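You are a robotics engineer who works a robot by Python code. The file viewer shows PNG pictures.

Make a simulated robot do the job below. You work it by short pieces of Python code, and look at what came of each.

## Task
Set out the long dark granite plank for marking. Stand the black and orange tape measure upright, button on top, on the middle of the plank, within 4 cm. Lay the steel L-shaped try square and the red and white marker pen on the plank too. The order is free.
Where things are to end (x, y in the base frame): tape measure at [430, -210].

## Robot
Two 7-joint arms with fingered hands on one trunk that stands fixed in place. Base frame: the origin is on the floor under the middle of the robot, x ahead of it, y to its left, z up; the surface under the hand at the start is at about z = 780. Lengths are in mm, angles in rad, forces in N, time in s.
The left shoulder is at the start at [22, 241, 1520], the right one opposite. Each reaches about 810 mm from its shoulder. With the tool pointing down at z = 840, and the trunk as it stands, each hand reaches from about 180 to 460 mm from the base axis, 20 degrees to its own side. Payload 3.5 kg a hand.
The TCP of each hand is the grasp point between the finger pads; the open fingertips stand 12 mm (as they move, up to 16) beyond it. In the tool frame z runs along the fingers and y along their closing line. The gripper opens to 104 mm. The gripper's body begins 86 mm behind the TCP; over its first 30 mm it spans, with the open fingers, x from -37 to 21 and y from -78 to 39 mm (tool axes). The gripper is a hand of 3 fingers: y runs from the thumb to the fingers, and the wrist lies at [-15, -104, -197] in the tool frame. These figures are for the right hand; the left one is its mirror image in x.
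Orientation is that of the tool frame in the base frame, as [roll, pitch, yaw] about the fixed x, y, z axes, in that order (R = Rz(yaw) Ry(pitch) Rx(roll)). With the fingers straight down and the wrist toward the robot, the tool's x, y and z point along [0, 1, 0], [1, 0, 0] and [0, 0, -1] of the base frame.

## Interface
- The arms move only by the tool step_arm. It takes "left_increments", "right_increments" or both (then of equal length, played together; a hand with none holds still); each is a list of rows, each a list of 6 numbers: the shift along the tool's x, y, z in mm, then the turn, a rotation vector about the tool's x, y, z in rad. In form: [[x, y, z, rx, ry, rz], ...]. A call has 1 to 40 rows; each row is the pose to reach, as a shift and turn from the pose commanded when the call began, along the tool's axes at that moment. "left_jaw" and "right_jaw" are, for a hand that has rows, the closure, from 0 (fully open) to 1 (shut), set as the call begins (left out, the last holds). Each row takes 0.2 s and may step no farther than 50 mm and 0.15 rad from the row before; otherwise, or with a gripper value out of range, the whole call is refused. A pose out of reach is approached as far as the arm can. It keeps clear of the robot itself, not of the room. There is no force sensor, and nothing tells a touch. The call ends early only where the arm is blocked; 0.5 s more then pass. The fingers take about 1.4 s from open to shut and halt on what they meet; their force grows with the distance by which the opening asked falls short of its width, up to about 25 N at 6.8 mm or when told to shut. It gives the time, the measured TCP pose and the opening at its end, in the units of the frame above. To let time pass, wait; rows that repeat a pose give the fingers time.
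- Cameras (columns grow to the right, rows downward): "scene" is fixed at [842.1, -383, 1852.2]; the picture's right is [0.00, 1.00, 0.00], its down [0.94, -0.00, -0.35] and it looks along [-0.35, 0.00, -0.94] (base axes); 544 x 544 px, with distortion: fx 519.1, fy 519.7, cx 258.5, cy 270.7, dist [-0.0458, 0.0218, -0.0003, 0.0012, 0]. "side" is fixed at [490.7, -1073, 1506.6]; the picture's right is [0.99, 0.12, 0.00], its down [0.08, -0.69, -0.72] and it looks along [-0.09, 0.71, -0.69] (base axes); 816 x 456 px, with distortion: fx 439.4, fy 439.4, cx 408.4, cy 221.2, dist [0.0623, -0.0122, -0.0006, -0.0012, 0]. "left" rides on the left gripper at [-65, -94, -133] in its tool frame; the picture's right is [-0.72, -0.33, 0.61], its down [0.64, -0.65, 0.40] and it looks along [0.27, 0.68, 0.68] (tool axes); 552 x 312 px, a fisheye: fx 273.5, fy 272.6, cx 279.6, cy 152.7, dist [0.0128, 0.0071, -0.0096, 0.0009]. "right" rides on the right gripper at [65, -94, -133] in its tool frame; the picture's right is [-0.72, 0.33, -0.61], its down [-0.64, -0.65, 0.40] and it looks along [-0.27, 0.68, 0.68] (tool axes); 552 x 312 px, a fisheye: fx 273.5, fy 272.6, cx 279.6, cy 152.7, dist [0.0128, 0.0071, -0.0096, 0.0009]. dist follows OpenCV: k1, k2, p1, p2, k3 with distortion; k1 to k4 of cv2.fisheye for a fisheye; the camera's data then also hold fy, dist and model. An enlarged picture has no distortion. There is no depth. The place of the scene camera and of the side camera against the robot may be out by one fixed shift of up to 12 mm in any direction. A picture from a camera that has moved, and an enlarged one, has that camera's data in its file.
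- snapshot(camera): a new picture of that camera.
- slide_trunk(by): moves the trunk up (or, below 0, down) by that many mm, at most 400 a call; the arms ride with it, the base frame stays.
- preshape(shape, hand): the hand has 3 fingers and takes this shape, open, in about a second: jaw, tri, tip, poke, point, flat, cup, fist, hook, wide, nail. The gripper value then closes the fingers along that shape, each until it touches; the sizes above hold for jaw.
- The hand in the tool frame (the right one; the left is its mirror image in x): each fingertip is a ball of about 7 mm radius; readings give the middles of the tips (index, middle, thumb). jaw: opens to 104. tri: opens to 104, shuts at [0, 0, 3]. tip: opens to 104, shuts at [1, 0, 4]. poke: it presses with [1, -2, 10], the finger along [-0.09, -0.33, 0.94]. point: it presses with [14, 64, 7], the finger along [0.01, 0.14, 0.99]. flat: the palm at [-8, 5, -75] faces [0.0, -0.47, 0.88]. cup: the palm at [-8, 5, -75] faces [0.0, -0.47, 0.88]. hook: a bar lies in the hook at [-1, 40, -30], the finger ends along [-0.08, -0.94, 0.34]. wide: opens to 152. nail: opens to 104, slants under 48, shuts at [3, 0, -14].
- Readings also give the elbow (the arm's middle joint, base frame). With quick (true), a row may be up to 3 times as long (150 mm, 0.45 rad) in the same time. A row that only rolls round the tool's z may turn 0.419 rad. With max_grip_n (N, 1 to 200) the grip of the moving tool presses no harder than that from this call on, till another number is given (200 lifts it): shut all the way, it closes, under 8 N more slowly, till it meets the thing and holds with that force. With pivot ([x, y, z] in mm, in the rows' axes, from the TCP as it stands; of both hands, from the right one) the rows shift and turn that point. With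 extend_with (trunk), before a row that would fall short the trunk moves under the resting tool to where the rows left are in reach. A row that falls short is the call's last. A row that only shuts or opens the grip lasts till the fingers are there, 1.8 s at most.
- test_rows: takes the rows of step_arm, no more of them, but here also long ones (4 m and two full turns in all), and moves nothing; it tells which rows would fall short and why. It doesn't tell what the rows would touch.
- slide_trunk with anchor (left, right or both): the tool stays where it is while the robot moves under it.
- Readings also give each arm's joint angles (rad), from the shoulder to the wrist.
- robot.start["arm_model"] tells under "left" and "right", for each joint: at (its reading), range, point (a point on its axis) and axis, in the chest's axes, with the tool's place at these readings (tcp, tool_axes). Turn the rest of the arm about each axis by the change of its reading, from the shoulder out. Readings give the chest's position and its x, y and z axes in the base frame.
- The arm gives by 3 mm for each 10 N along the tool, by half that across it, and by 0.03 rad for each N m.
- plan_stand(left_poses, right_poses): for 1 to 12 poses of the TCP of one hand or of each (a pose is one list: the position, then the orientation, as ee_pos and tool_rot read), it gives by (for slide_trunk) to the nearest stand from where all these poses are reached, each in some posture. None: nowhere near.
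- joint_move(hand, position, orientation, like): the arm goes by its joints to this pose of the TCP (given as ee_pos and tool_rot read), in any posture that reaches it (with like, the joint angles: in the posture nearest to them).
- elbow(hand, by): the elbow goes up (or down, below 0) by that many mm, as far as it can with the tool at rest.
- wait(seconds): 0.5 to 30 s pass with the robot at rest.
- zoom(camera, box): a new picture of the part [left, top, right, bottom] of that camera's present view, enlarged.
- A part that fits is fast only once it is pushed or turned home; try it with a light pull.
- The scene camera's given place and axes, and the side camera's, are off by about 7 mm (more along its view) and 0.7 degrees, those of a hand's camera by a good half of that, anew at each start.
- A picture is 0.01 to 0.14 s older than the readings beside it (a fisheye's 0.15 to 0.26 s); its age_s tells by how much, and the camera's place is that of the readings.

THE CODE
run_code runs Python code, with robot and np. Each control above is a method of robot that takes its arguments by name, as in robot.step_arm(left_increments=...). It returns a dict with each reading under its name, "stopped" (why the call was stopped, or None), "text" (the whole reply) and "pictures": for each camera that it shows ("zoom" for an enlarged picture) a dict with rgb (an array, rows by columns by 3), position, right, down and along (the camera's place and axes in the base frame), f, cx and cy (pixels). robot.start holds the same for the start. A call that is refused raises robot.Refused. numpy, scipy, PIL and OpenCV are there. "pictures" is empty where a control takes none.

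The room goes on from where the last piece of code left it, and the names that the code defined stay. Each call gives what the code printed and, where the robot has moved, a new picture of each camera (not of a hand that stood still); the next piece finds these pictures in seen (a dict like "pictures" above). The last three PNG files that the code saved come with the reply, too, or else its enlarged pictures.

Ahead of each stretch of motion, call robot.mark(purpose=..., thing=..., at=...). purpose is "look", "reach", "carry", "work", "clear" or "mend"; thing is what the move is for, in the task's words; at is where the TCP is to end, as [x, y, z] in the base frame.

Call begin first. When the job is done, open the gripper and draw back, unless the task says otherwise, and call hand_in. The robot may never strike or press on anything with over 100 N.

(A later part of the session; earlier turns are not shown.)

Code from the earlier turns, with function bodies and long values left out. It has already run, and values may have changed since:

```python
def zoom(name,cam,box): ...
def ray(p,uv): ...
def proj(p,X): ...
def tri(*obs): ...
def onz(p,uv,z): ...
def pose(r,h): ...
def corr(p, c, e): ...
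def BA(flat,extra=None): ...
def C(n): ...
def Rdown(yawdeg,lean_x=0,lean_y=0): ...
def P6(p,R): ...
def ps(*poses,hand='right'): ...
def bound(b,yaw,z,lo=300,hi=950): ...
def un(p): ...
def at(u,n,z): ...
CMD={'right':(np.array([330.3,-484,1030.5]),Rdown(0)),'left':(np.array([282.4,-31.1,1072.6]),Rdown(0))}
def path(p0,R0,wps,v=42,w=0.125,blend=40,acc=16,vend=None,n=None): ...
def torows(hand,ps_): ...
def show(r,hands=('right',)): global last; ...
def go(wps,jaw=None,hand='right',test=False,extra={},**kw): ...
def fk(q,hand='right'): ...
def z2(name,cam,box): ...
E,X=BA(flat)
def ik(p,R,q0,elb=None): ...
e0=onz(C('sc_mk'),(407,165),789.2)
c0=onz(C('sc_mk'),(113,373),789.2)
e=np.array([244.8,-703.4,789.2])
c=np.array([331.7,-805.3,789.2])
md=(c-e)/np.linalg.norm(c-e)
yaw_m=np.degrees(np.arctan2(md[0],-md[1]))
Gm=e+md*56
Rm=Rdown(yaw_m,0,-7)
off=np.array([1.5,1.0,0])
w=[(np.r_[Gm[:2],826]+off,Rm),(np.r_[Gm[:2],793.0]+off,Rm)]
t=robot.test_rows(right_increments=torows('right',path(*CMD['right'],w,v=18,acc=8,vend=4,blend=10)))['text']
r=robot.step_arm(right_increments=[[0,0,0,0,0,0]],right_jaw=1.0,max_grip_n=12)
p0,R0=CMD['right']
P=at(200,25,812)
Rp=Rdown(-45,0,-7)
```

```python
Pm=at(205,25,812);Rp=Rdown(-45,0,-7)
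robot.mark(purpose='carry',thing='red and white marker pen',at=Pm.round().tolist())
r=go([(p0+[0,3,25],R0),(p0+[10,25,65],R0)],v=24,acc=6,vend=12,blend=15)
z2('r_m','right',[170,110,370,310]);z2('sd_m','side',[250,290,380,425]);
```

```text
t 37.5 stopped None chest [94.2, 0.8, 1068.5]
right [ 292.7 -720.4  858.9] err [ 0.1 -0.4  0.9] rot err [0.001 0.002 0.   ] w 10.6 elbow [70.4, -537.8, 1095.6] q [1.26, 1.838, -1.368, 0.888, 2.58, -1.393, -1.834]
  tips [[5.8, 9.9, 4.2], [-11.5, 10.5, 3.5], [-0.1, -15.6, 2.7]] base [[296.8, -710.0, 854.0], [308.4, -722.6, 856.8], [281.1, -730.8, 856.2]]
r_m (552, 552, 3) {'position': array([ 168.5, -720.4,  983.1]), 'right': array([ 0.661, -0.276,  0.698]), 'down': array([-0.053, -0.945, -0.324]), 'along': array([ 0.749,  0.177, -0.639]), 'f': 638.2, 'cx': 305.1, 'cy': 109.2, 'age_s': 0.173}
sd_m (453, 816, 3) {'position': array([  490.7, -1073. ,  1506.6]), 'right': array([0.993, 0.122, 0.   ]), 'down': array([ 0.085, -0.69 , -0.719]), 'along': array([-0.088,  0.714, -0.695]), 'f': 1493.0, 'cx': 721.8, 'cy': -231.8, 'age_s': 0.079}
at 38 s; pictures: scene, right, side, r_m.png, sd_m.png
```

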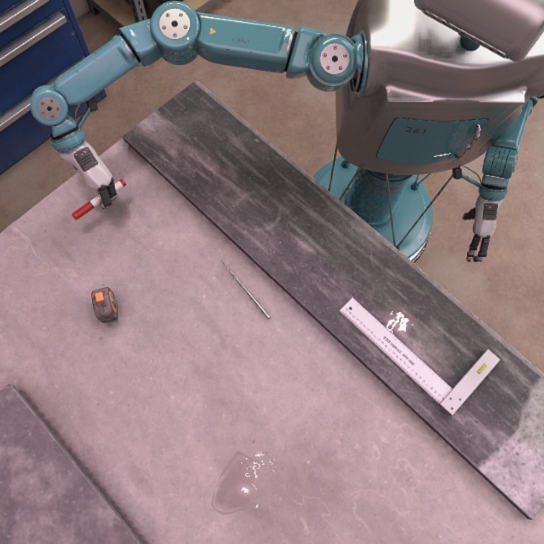

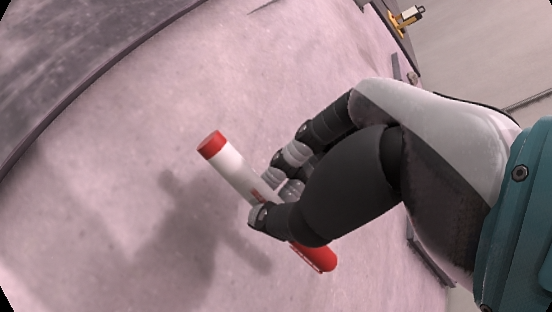

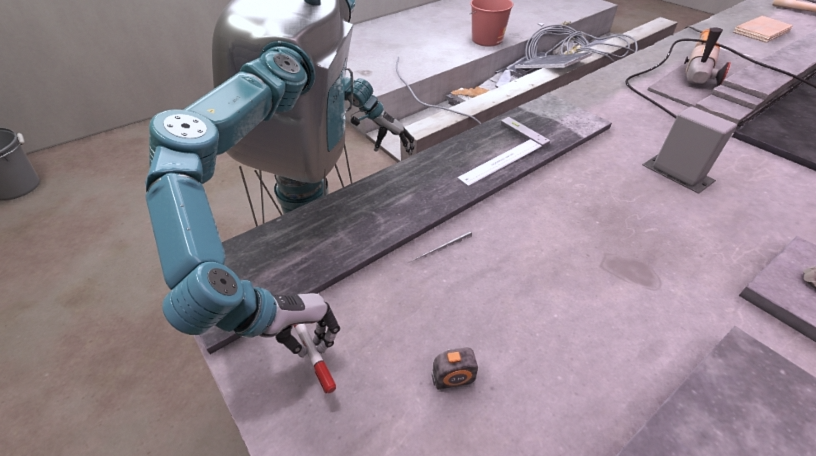

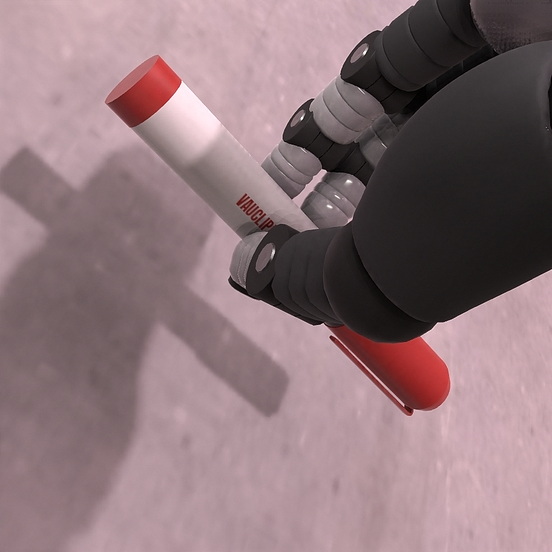

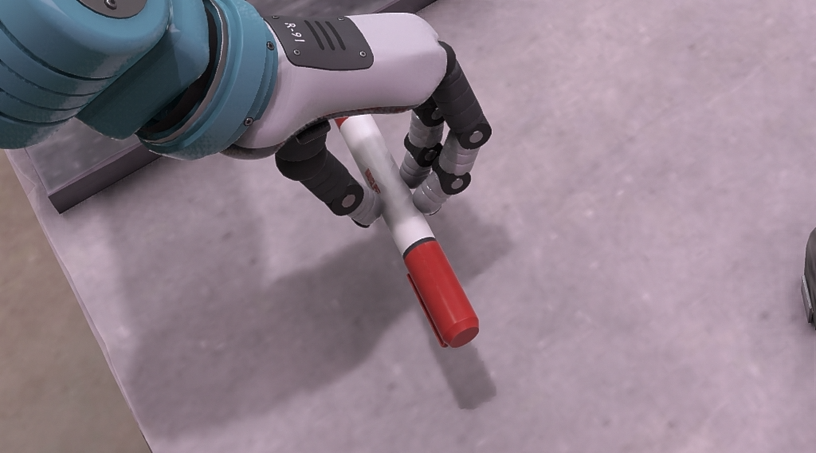

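```python
w=[([450,-420,885],Rdown(2,0,-7)),(np.r_[Pm[:2],868],Rp),(np.r_[Pm[:2],813],Rp)]
t=robot.test_rows(right_increments=torows('right',path(*CMD['right'],w,v=42,acc=12,vend=3,blend=30)))['text'];print(t)
if t.startswith('every row'):
    r=go(w,v=42,acc=12,vend=3,blend=30)
    z2('r_m','right',[170,110,370,310]);z2('sd_m','side',[410,110,530,195]);
```

```text
every row is in reach
right fingertips at the last pose, as now bent (base frame): [[568.0, -50.0, 808.0], [556.0, -62.0, 810.0], [546.0, -36.0, 810.0]]
t 44.5 stopped None chest [93.3, -0.4, 1071.1]
right [556.8 -48.3 814.5] err [-0.7 -0.8  1.5] rot err [-0.001 -0.005  0.004] w 8.7 elbow [412.7, -224.0, 1091.9] q [1.962, 0.037, -1.908, 1.482, 1.271, -1.728, 2.176]
  tips [[5.8, 9.9, 4.2], [-11.3, 8.9, 4.0], [1.2, -16.1, 2.5]] base [[567.5, -51.6, 809.7], [554.9, -62.9, 811.9], [546.0, -36.3, 811.8]]
r_m (552, 552, 3) {'position': array([545.2,  76.6, 939. ]), 'right': array([-0.223, -0.683,  0.696]), 'down': array([-0.944, -0.027, -0.329]), 'along': array([ 0.243, -0.73 , -0.639]), 'f': 638.2, 'cx': 305.1, 'cy': 109.2, 'age_s': 0.192}
sd_m (453, 816, 3) {'position': array([  490.7, -1073. ,  1506.6]), 'right': array([0.993, 0.122, 0.   ]), 'down': array([ 0.085, -0.69 , -0.719]), 'along': array([-0.088,  0.714, -0.695]), 'f': 2348.2, 'cx': 80.1, 'cy': 591.8, 'age_s': 0.065}
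at 45 s; pictures: scene, right, side, r_m.png, sd_m.png
```

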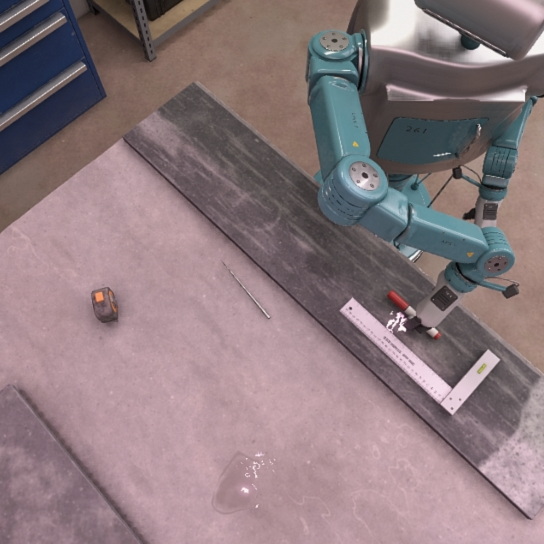

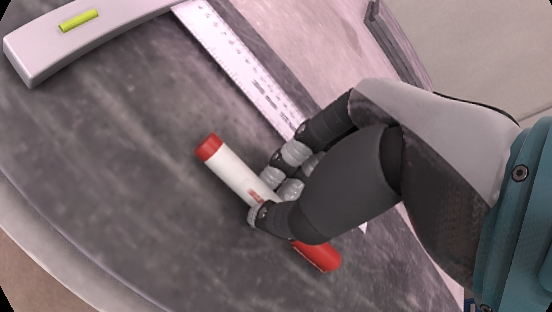

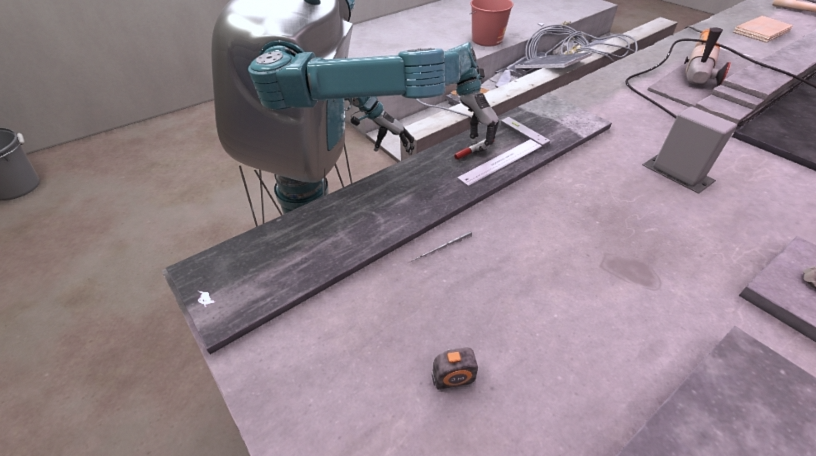

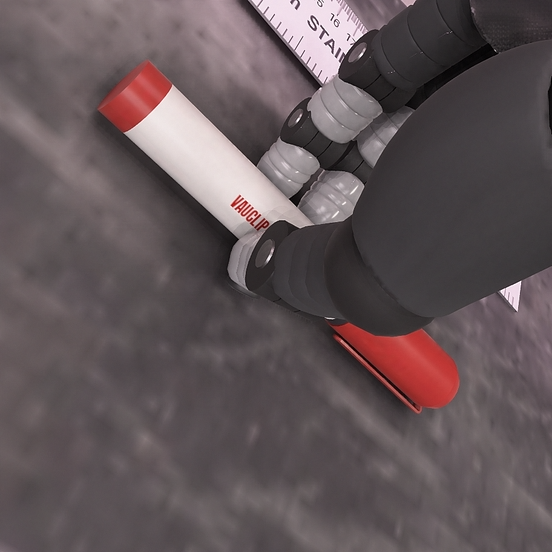

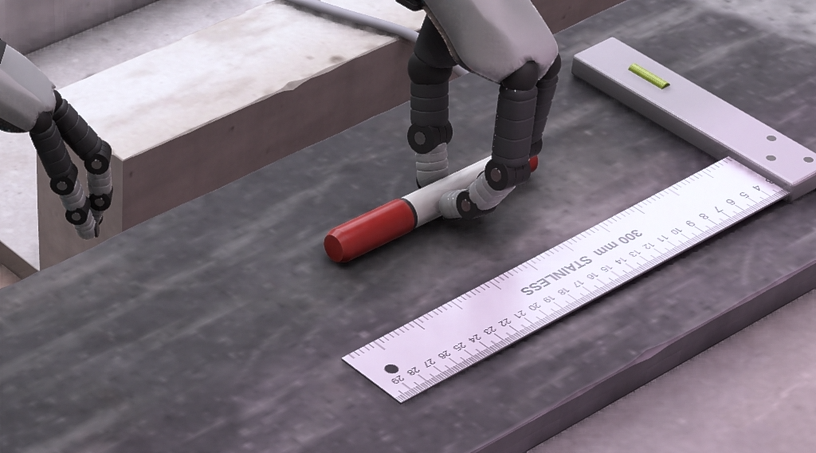

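```python
p0,R0=CMD['right']
robot.mark(purpose='clear',thing='red and white marker pen',at=(p0+[0,0,55]).round().tolist())
ps_=[(p0+[0,0,-1],R0)]*3+path(p0+[0,0,-1],R0,[(p0+[0,0,55],R0)],v=25,acc=8,vend=16)
r=robot.step_arm(right_increments=torows('right',ps_),right_jaw=0.6);CMD['right']=ps_[-1];show(r)
z2('sd_m','side',[410,110,530,195])
l=np.array([0.951,0.309,0]);m=np.array([-0.309,0.951,0])
Gt=282.1*l-830.7*m; Rt=Rdown(-72); print(Gt)
w=[(np.array([545,-250,905.]),Rdown(-58,0,-3)),(np.r_[Gt[:2],915],Rt),(np.r_[Gt[:2],882],Rt)]
t=robot.test_rows(right_increments=torows('right',path(*CMD['right'],w+[(np.r_[Gt[:2],822],Rt)])))['text'];print(t)
if t.startswith('every row') and not r['stopped']:
    robot.mark(purpose='reach',thing='black and orange tape measure',at=[float(Gt[0]),float(Gt[1]),824.0])
    r=go(w,jaw=0.28,v=44,acc=12,vend=7,blend=28)
    z2('r_t','right',[130,110,370,310]);z2('sd_t','side',[400,315,510,415])
```

```text
t 46.5 stopped None chest [95.1, -1.7, 1070.1]
right [558.5 -46.9 867.4] err [ 1.   0.6 -0.6] rot err [-0.002  0.005  0.005] w 42.0 elbow [409.1, -230.8, 1122.7] q [2.059, 0.049, -1.85, 1.484, 1.349, -1.787, 2.119]
  tips [[5.2, 27.6, 4.4], [-11.6, 27.9, 4.2], [-0.7, -28.6, 3.5]] base [[581.3, -63.0, 862.3], [569.9, -75.1, 864.6], [537.4, -27.6, 864.1]]
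sd_m (453, 816, 3) {'position': array([  490.7, -1073. ,  1506.6]), 'right': array([0.993, 0.122, 0.   ]), 'down': array([ 0.085, -0.69 , -0.719]), 'along': array([-0.088,  0.714, -0.695]), 'f': 2348.2, 'cx': 80.1, 'cy': 591.8, 'age_s': 0.095}
[ 524.963 -702.827    0.   ]
every row is in reach
right fingertips at the last pose, as now bent (base frame): [[539.0, -727.0, 818.0], [523.0, -732.0, 818.0], [516.0, -675.0, 819.0]]
t 51.1 stopped None chest [92.4, -0.2, 1076.0]
right [ 524.3 -703.8  883.4] err [-0.7 -1.   1.4] rot err [-0.003  0.003  0.003] w 71.9 elbow [212.3, -526.0, 1091.7] q [2.154, 1.314, -1.984, 1.134, 1.096, -1.225, 1.173]
  tips [[6.6, 43.7, 4.3], [-11.8, 44.0, 3.7], [0.7, -44.9, 3.4]] base [[544.2, -743.3, 879.1], [526.8, -749.3, 879.8], [511.0, -660.9, 879.9]]
r_t (552, 552, 3) {'position': array([ 554.6, -594.2, 1015.6]), 'right': array([-0.579, -0.536,  0.615]), 'down': array([-0.814,  0.42 , -0.401]), 'along': array([-0.043, -0.733, -0.679]), 'f': 511.9, 'cx': 353.9, 'cy': 133.7, 'age_s': 0.164}
sd_t (453, 816, 3) {'position': array([  490.7, -1073. ,  1506.6]), 'right': array([0.993, 0.122, 0.   ]), 'down': array([ 0.085, -0.69 , -0.719]), 'along': array([-0.088,  0.714, -0.695]), 'f': 2020.6, 'cx': 194.7, 'cy': -429.3, 'age_s': 0.103}
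at 51 s; pictures: scene, right, side, sd_m.png, r_t.png, sd_t.png
```

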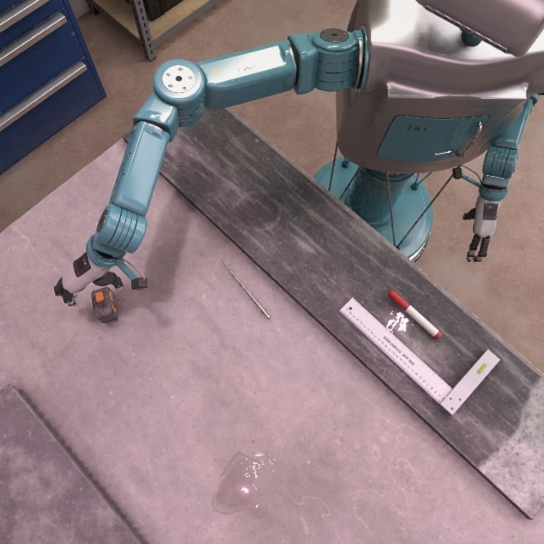

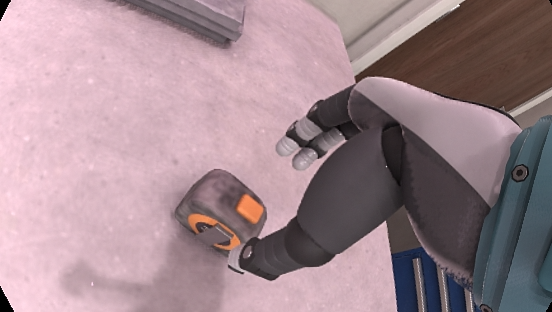

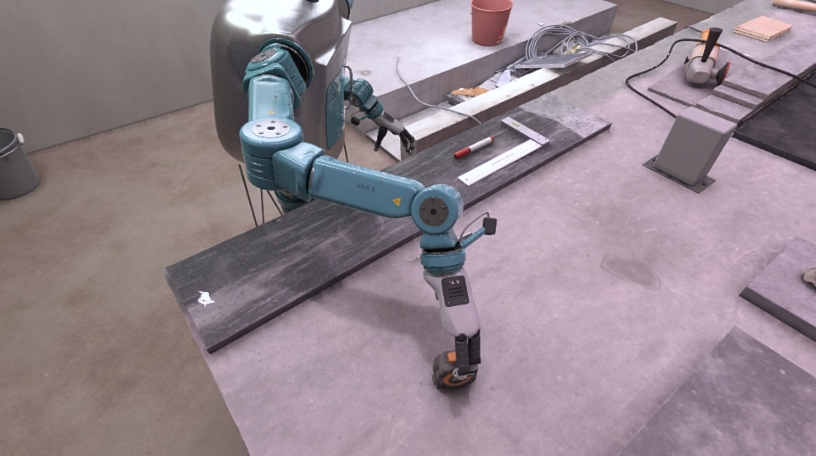

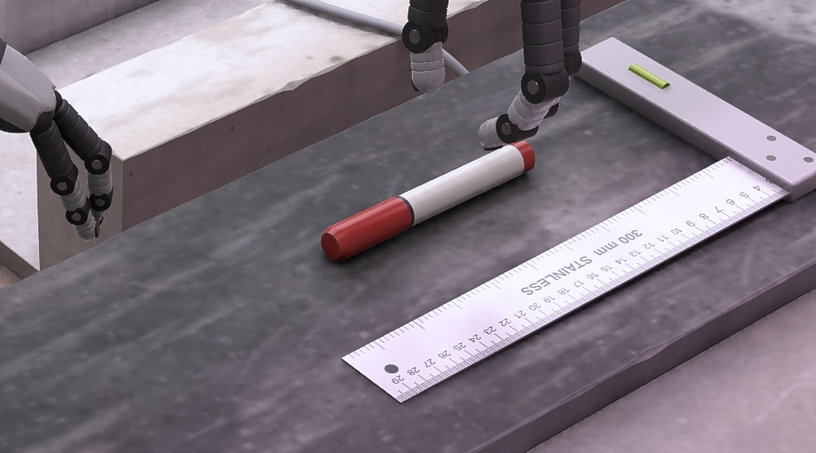

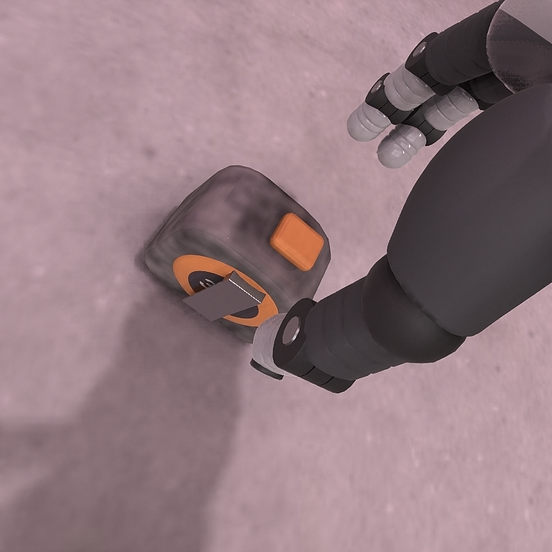

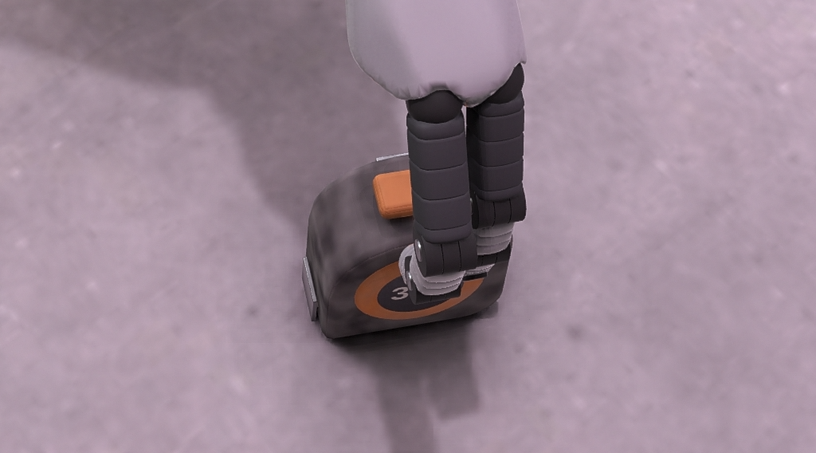

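```python
print('btn',proj(C('r_t'),X['btn']),tri((C('r_t'),(300,240)),(C('sc_tape'),(238,220)),(C('sd_tape'),(403,158))))
print('clip',tri((C('r_t'),(260,304)),(C('sc_tape'),(312,208)),(C('sd_tape'),(373,125))),tri((C('r_t'),(228,278)),(C('sc_tape'),(321,249)),(C('sd_tape'),(418,117))))
print('clip low',tri((C('r_t'),(183,300)),(C('sc_tape'),(352,286))))
Pt=np.array([430,-210,843.5])
for yw in (-45,-55,-72):
    go([(np.r_[Gt[:2],824],Rt),(np.r_[Gt[:2],890],Rt),(np.r_[Pt[:2],895],Rdown(yw)),(Pt,Rdown(yw))],test=True)
```

```text
btn [[296.531 240.011]] (array([ 521.1, -706.5,  854. ]), [0.7, 0.5, 0.4])
clip (array([ 511.2, -686.6,  837.6]), [1.0, 0.7, 0.6]) (array([ 526.1, -682.2,  837.8]), [0.9, 0.9, 0.1])
clip low (array([ 525.2, -683.6,  790.5]), [1.0, 1.0])
19 every row is in reach
right fingertips at the last pose, as now bent (base frame): [[465.0, -236.0, 840.0], [453.0, -248.0, 840.0], [398.0, -177.0, 841.0]]
19 every row is in reach
right fingertips at the last pose, as now bent (base frame): [[460.0, -242.0, 840.0], [446.0, -252.0, 840.0], [404.0, -172.0, 841.0]]
19 every row is in reach
right fingertips at the last pose, as now bent (base frame): [[449.0, -249.0, 840.0], [433.0, -255.0, 840.0], [416.0, -166.0, 841.0]]
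at 51 s; pictures: scene, side
```

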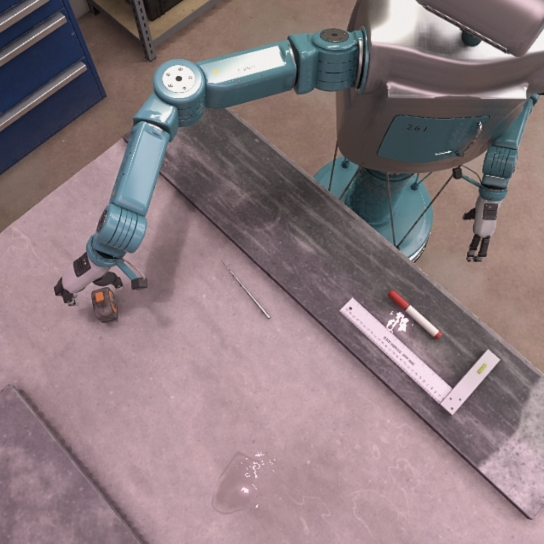

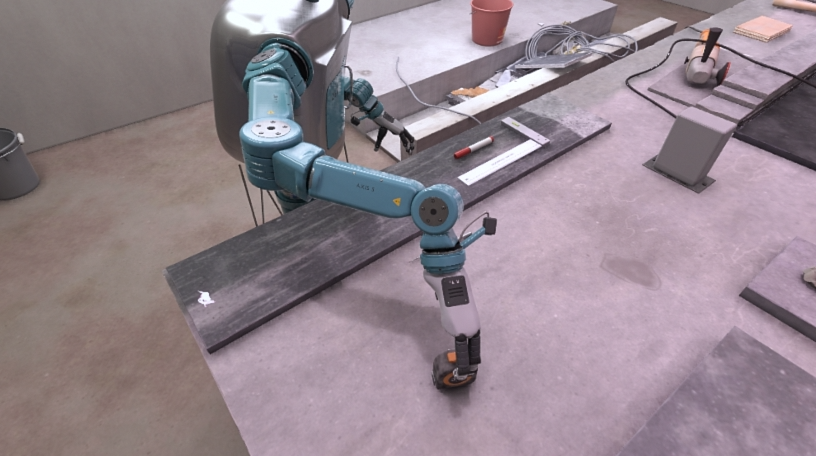

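```python
G=np.r_[Gt[:2],824.0]-m*0.8
r=go([(G,Rt)],v=22,acc=8,vend=6)
if not r['stopped']:
    r=robot.step_arm(right_increments=[[0,0,0,0,0,0]],right_jaw=1.0,max_grip_n=18); show(r)
z2('r_t','right',[150,80,370,300]);z2('sd_t','side',[400,315,510,415]);z2('sc_t','scene',[55,260,145,350]);
```

```text
t 52.6 stopped None chest [92.4, -0.2, 1076.0]
right [ 522.5 -703.2  825.5] err [-2.7  0.4  1.5] rot err [-0.003  0.003  0.003] w 71.9 elbow [213.9, -523.2, 1075.3] q [2.005, 1.307, -2.002, 1.129, 1.096, -1.093, 1.269]
  tips [[6.6, 43.7, 4.3], [-11.8, 44.0, 3.7], [0.7, -44.9, 3.4]] base [[542.4, -742.7, 821.2], [525.0, -748.7, 821.9], [509.2, -660.3, 822.0]]
t 54.7 stopped None chest [92.4, -0.3, 1076.0]
right [ 522.4 -703.2  825.6] err [-2.8  0.4  1.6] rot err [-0.001  0.004  0.005] w 36.1 elbow [213.9, -523.2, 1075.3] q [2.005, 1.309, -2.002, 1.131, 1.096, -1.093, 1.269]
  tips [[6.1, 24.1, 4.2], [-11.7, 23.5, 3.9], [-0.1, -25.9, 3.5]] base [[535.7, -724.2, 821.4], [518.6, -729.2, 821.7], [514.2, -678.6, 822.1]]
r_t (552, 552, 3) {'position': array([ 554.9, -591.8,  958.6]), 'right': array([-0.578, -0.536,  0.615]), 'down': array([-0.815,  0.419, -0.4  ]), 'along': array([-0.043, -0.733, -0.679]), 'f': 580.2, 'cx': 331.1, 'cy': 172.5, 'age_s': 0.17}
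sd_t (453, 816, 3) {'position': array([  490.7, -1073. ,  1506.6]), 'right': array([0.993, 0.122, 0.   ]), 'down': array([ 0.085, -0.69 , -0.719]), 'along': array([-0.088,  0.714, -0.695]), 'f': 2020.6, 'cx': 194.7, 'cy': -429.3, 'age_s': 0.043}
sc_t (544, 544, 3) {'position': array([ 842.1, -383. , 1852.2]), 'right': array([0.001, 1.   , 0.   ]), 'down': array([ 0.935, -0.001, -0.354]), 'along': array([-0.354,  0.   , -0.935]), 'f': 3083.8, 'cx': 1220.1, 'cy': 66.5, 'age_s': 0.064}
at 55 s; pictures: scene, right, side, r_t.png, sd_t.png, sc_t.png
```

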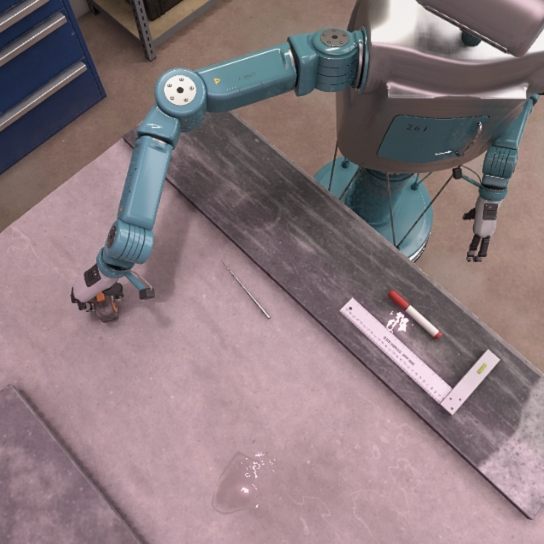

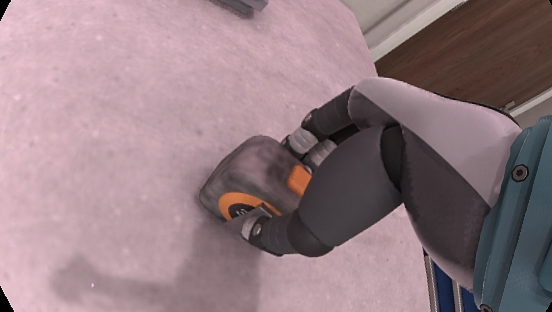

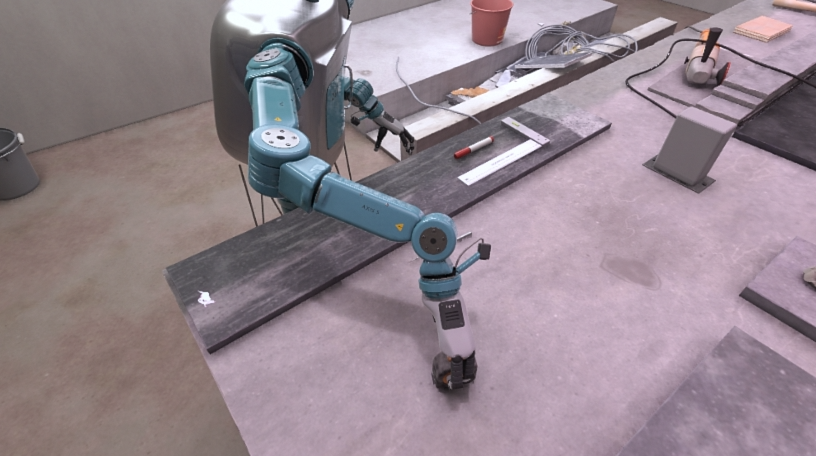

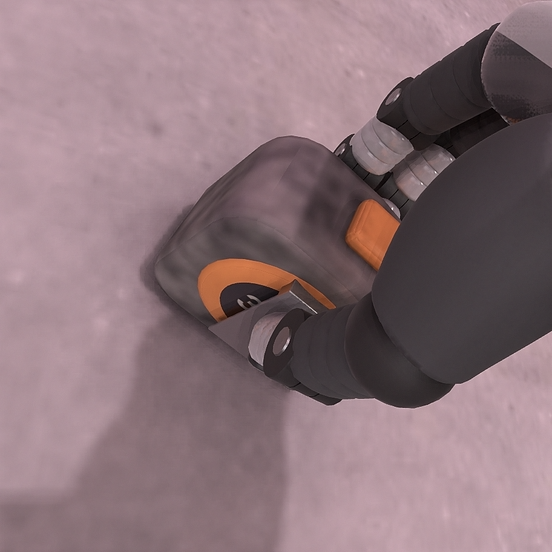

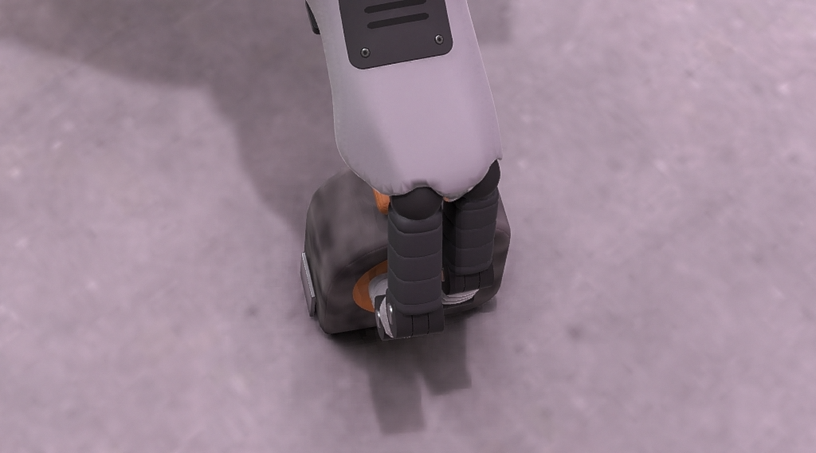

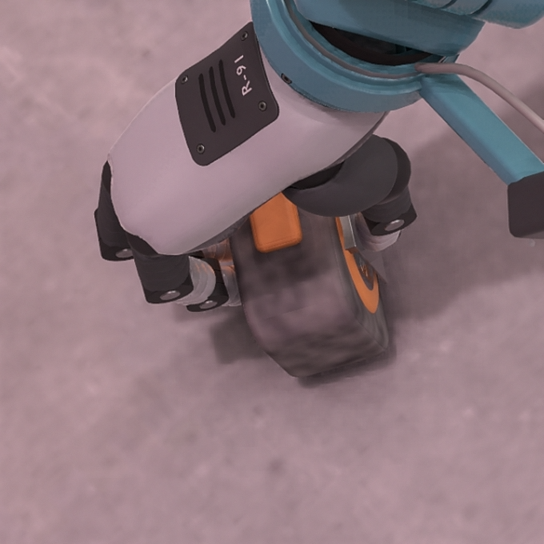

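```python
Rq=Rdown(-48)
Pt=np.array([430,-210,845.0])-Rq@np.array([2.5,1.5,0])
robot.mark(purpose='carry',thing='black and orange tape measure',at=Pt.round().tolist())
p0,R0=CMD['right']
w=[(p0+[0,0,62],R0),(np.r_[Pt[:2],892],Rq),(np.r_[Pt[:2],858],Rq)]
t=robot.test_rows(right_increments=torows('right',path(*CMD['right'],w+[(Pt,Rq)],v=38,acc=7,vend=5,blend=28)))['text'];print(t)
if t.startswith('every row'):
    r=go(w,v=38,acc=7,vend=5,blend=28)
    z2('r_t2','right',[150,80,370,300]);z2('sd_t2','side',[370,140,470,230]);z2('sc_t3','scene',[295,215,385,305]);
```

```text
every row is in reach
right fingertips at the last pose, as now bent (base frame): [[448.0, -224.0, 841.0], [435.0, -235.0, 842.0], [410.0, -191.0, 842.0]]
t 59.8 stopped None chest [85.4, -0.3, 1090.6]
right [ 428.2 -210.3  858. ] err [1.1 0.3 0. ] rot err [ 0.003  0.002 -0.003] w 34.3 elbow [352.8, -407.9, 1144.7] q [2.094, 0.668, -1.995, 2.403, 1.185, -1.78, 2.555]
  tips [[6.4, 24.1, 3.8], [-10.6, 24.3, 3.7], [-0.1, -25.9, 3.5]] base [[449.0, -224.0, 854.1], [436.5, -235.5, 854.2], [410.8, -191.1, 854.6]]
r_t2 (552, 552, 3) {'position': array([412.5, -97.2, 991.6]), 'right': array([-0.317, -0.724,  0.613]), 'down': array([-0.914,  0.06 , -0.402]), 'along': array([ 0.254, -0.688, -0.68 ]), 'f': 580.2, 'cx': 331.1, 'cy': 172.5, 'age_s': 0.179}
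sd_t2 (453, 816, 3) {'position': array([  490.7, -1073. ,  1506.6]), 'right': array([0.993, 0.122, 0.   ]), 'down': array([ 0.085, -0.69 , -0.719]), 'along': array([-0.088,  0.714, -0.695]), 'f': 2214.9, 'cx': 349.5, 'cy': 408.1, 'age_s': 0.085}
sc_t3 (544, 544, 3) {'position': array([ 842.1, -383. , 1852.2]), 'right': array([0.001, 1.   , 0.   ]), 'down': array([ 0.935, -0.001, -0.354]), 'along': array([-0.354,  0.   , -0.935]), 'f': 3127.8, 'cx': -220.1, 'cy': 336.4, 'age_s': 0.039}
at 60 s; pictures: scene, right, side, r_t2.png, sd_t2.png, sc_t3.png
```

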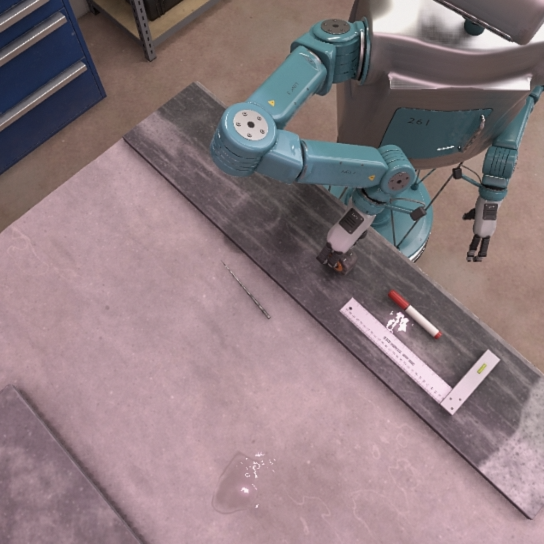

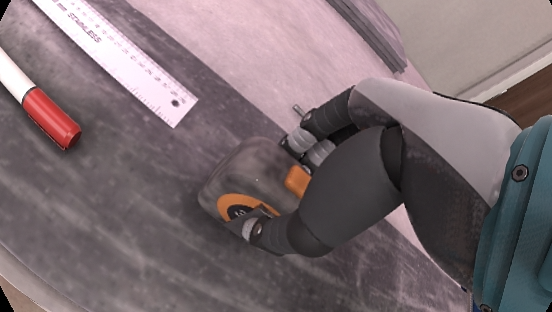

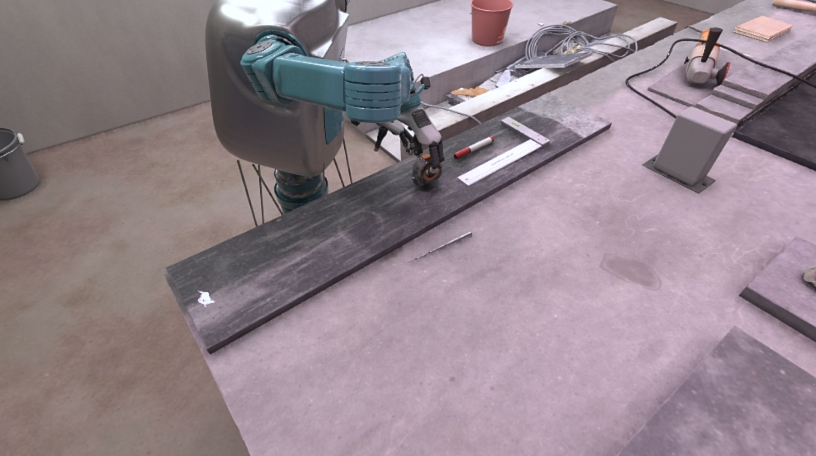

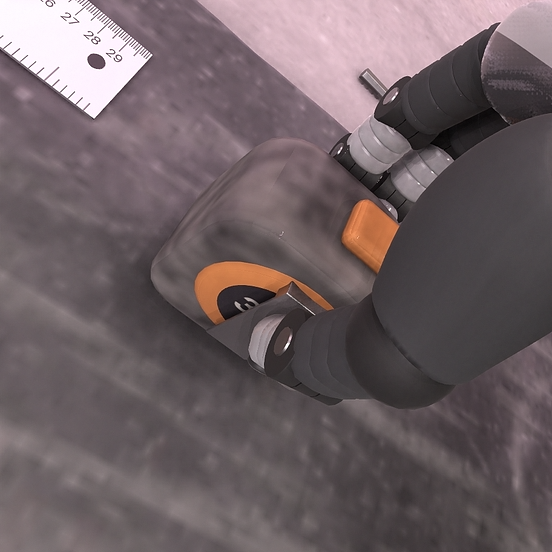

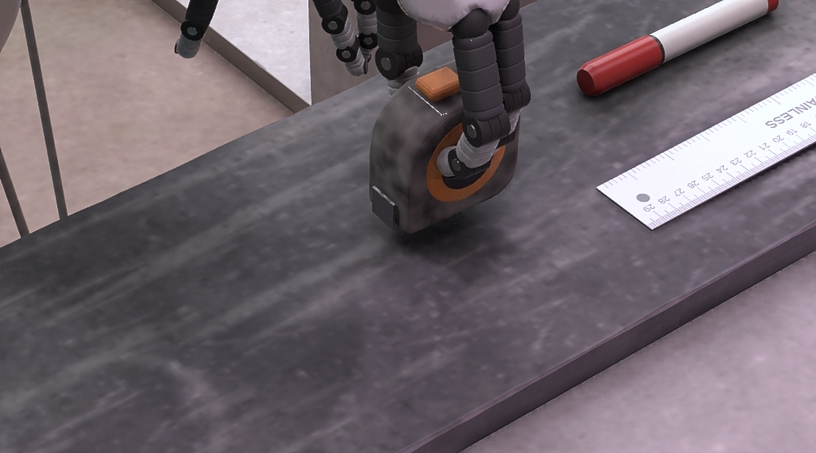

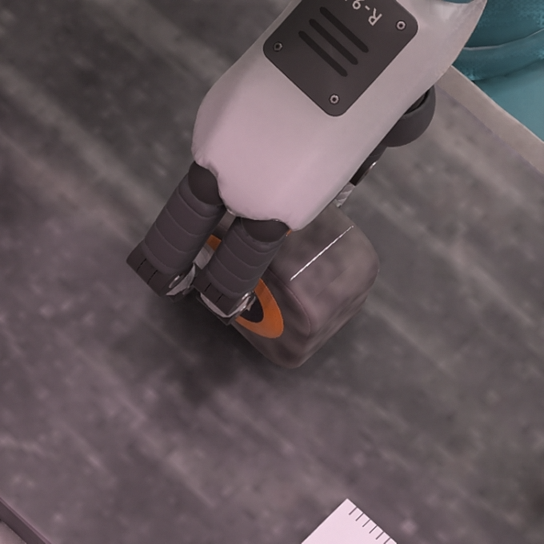

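```python
r=go([(np.r_[Pt[:2],843.8],Rq)],v=6,acc=4,vend=2)
z2('r_t2','right',[150,80,370,300]);z2('sd_t2','side',[370,140,470,230]);
```

```text
t 61.0 stopped None chest [85.1, -0.2, 1090.7]
right [ 427.2 -210.6  845.3] err [ 0.1 -0.   1.5] rot err [ 0.003 -0.    -0.003] w 34.3 elbow [354.8, -405.5, 1139.5] q [2.059, 0.661, -2.018, 2.4, 1.141, -1.775, 2.574]
  tips [[6.7, 22.2, 3.9], [-10.6, 24.3, 3.7], [-0.1, -25.9, 3.5]] base [[447.0, -222.7, 841.4], [435.5, -235.8, 841.5], [409.9, -191.4, 841.8]]
r_t2 (552, 552, 3) {'position': array([411.9, -97.3, 978.5]), 'right': array([-0.318, -0.723,  0.613]), 'down': array([-0.913,  0.06 , -0.403]), 'along': array([ 0.254, -0.688, -0.679]), 'f': 580.2, 'cx': 331.1, 'cy': 172.5, 'age_s': 0.165}
sd_t2 (453, 816, 3) {'position': array([  490.7, -1073. ,  1506.6]), 'right': array([0.993, 0.122, 0.   ]), 'down': array([ 0.085, -0.69 , -0.719]), 'along': array([-0.088,  0.714, -0.695]), 'f': 2214.9, 'cx': 349.5, 'cy': 408.1, 'age_s': 0.104}
at 61 s; pictures: scene, right, side, r_t2.png, sd_t2.png
```

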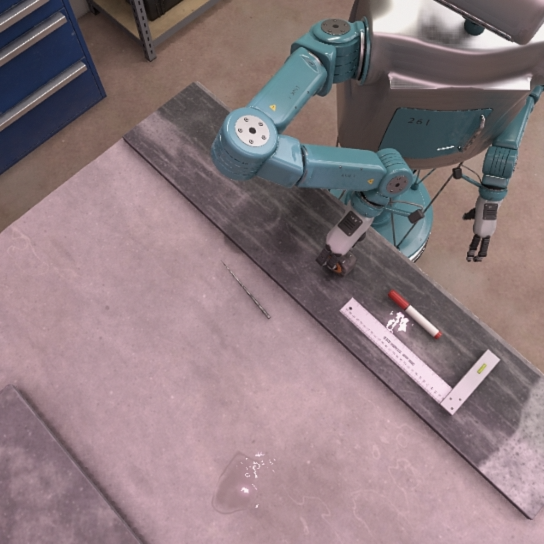

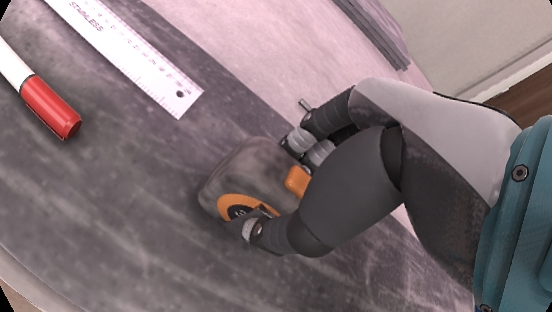

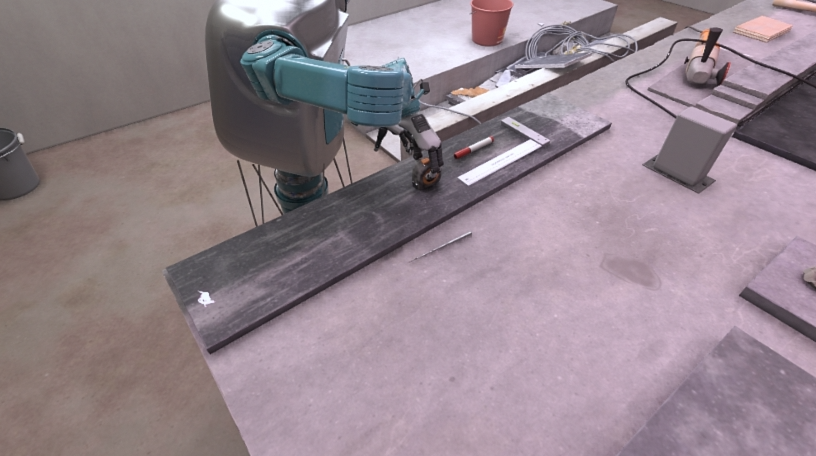

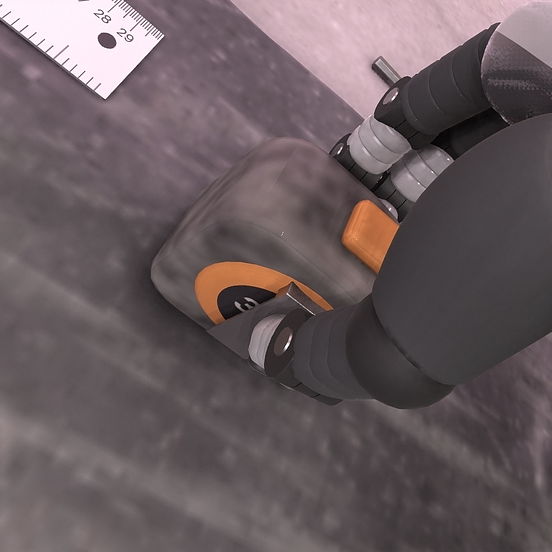

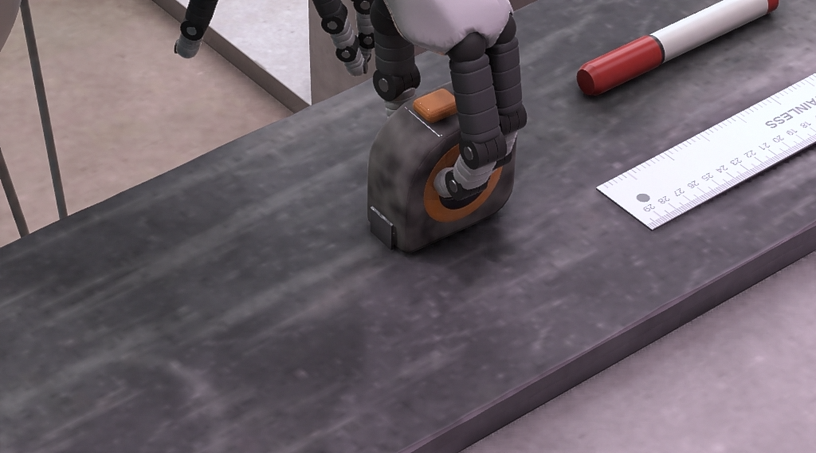

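```python
p0,R0=CMD['right']
end=np.array([440,-340,985.])
ps_=[(p0,R0)]*4+path(p0,R0,[(p0+[0,0,95],R0),(end,Rdown(-40))],v=36,acc=8,vend=10,blend=25)
rows=torows('right',ps_)
t=robot.test_rows(right_increments=rows)['text'];print(t)
if t.startswith('every row'):
    robot.mark(purpose='clear',thing='black and orange tape measure',at=end.tolist())
    r=robot.step_arm(right_increments=rows,right_jaw=0.0);CMD['right']=ps_[-1];show(r)
    z2('sd_e','side',[395,105,565,205]);z2('sc_e','scene',[300,225,510,435]);z2('sc_e2','scene',[295,215,385,305]);
```

```text
every row is in reach
right fingertips at the last pose, as now bent (base frame): [[462.0, -349.0, 981.0], [451.0, -363.0, 981.0], [420.0, -323.0, 982.0]]
t 69.3 stopped None chest [82.9, -0.3, 1096.1]
right [ 440.2 -340.2  985.3] err [ 0.2 -0.2  0.3] rot err [-0.001  0.002  0.002] w 97.9 elbow [201.2, -520.7, 1163.3] q [2.52, 1.257, -1.969, 2.386, 1.288, -1.742, 1.719]
  tips [[6.6, 57.1, 2.2], [-10.2, 59.5, 3.9], [0.1, -60.2, 0.8]] base [[488.3, -371.7, 983.1], [479.3, -386.2, 981.4], [394.1, -301.5, 984.5]]
sd_e (453, 816, 3) {'position': array([  490.7, -1073. ,  1506.6]), 'right': array([0.993, 0.122, 0.   ]), 'down': array([ 0.085, -0.69 , -0.719]), 'along': array([-0.088,  0.714, -0.695]), 'f': 1997.2, 'cx': 84.8, 'cy': 525.4, 'age_s': 0.095}
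sc_e (544, 544, 3) {'position': array([ 842.1, -383. , 1852.2]), 'right': array([0.001, 1.   , 0.   ]), 'down': array([ 0.935, -0.001, -0.354]), 'along': array([-0.354,  0.   , -0.935]), 'f': 1326.6, 'cx': -106.1, 'cy': 118.3, 'age_s': 0.073}
sc_e2 (544, 544, 3) {'position': array([ 842.1, -383. , 1852.2]), 'right': array([0.001, 1.   , 0.   ]), 'down': array([ 0.935, -0.001, -0.354]), 'along': array([-0.354,  0.   , -0.935]), 'f': 3127.8, 'cx': -220.1, 'cy': 336.4, 'age_s': 0.047}
at 70 s; pictures: scene, right, side, sd_e.png, sc_e.png, sc_e2.png
```

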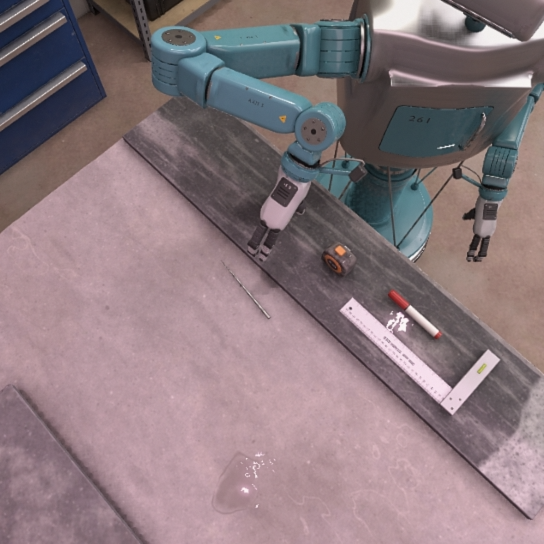

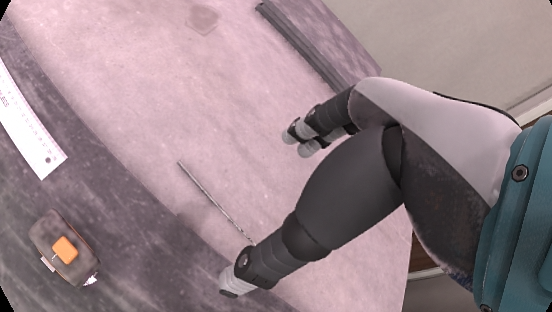

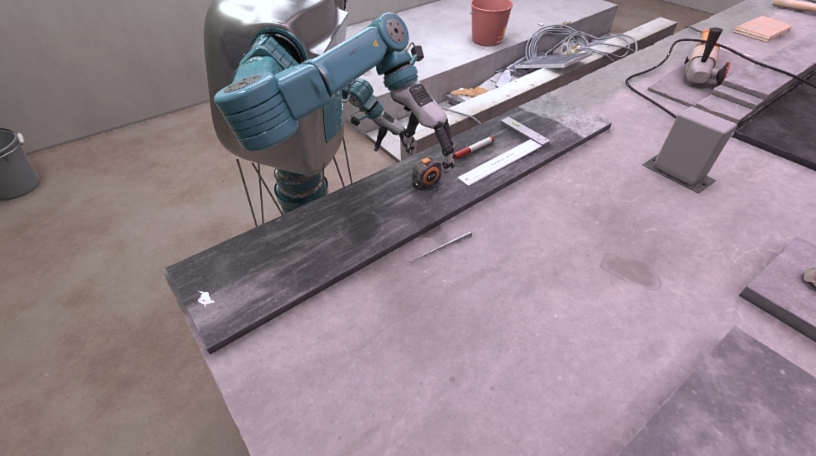

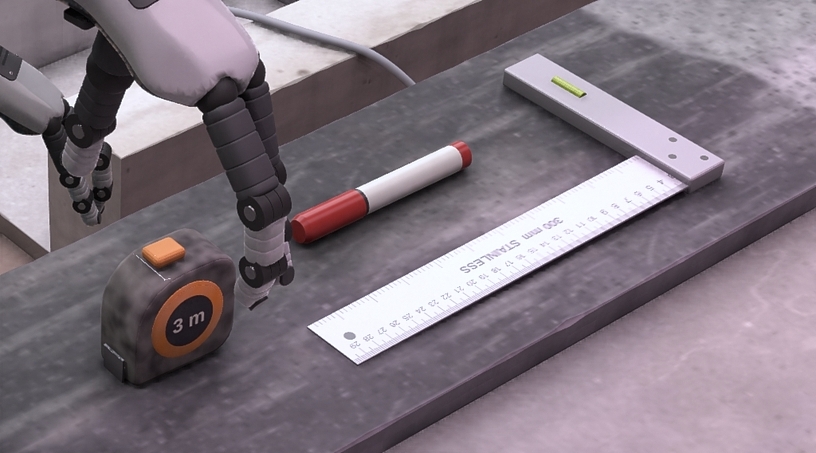

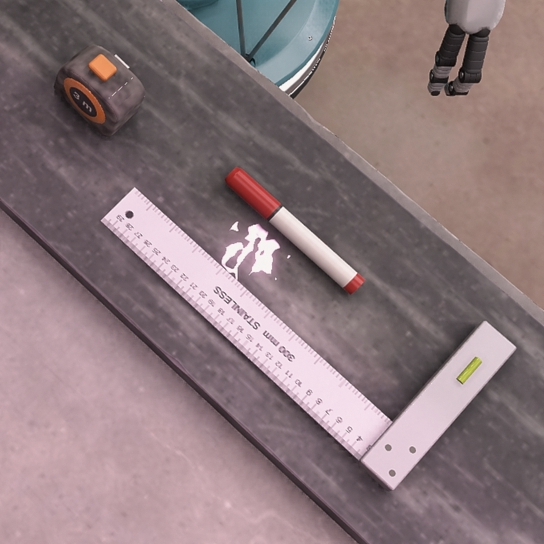

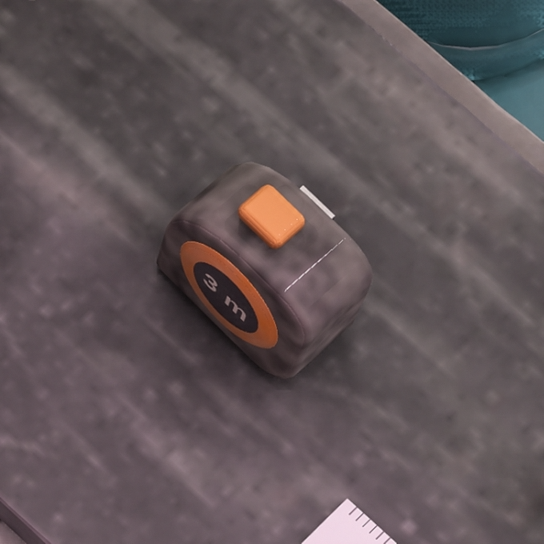

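```python
b,_=tri((C('sc_e2'),(272,213)),(C('sd_e'),(163,248)));print('button',b,_)
cen=b+4.5*Rq[:,0];print('tape centre',cen[:2],'off',np.linalg.norm(cen[:2]-[430,-210]))
for k,q,z in (('blade1',(134,187),801),('blade2',(101,221),801),('corner',(393,489),812),('stock',(516,346),812),('cap',(232,173),809),('end',(357,287),809)):
    print(k,un(onz(C('sc_e'),q,z)))
z2('sc_scr','scene',[180,240,300,340]); print(onz(C('sc_scr'),(405,396),785.5),X['scr_tip'])
```

```text
button [ 426.  -212.1  872.7] [0.1, 0.1]
tape centre [ 429.344 -209.089] off 1.1225942377508435
blade1 (74.9, -31.8)
blade2 (75.3, -73.3)
corner (376.0, -76.7)
stock (377.1, 80.1)
cap (125.2, 32.5)
end (258.9, 29.6)
sc_scr (544, 544, 3) {'position': array([ 842.1, -383. , 1852.2]), 'right': array([0.001, 1.   , 0.   ]), 'down': array([ 0.935, -0.001, -0.354]), 'along': array([-0.354,  0.   , -0.935]), 'f': 2349.8, 'cx': 356.1, 'cy': 184.2, 'age_s': 0.061}
[ 545.6 -357.2  785.5] [ 546.88  -357.302  785.455]
at 72 s; pictures: sc_scr.png
```

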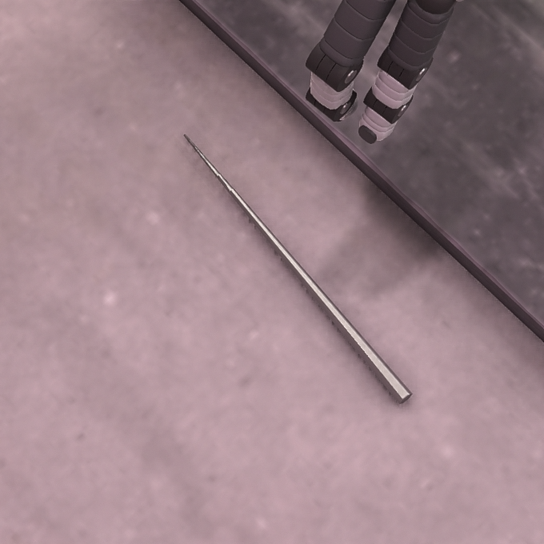

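Request:
hand_in()

```text
Handed in.
```

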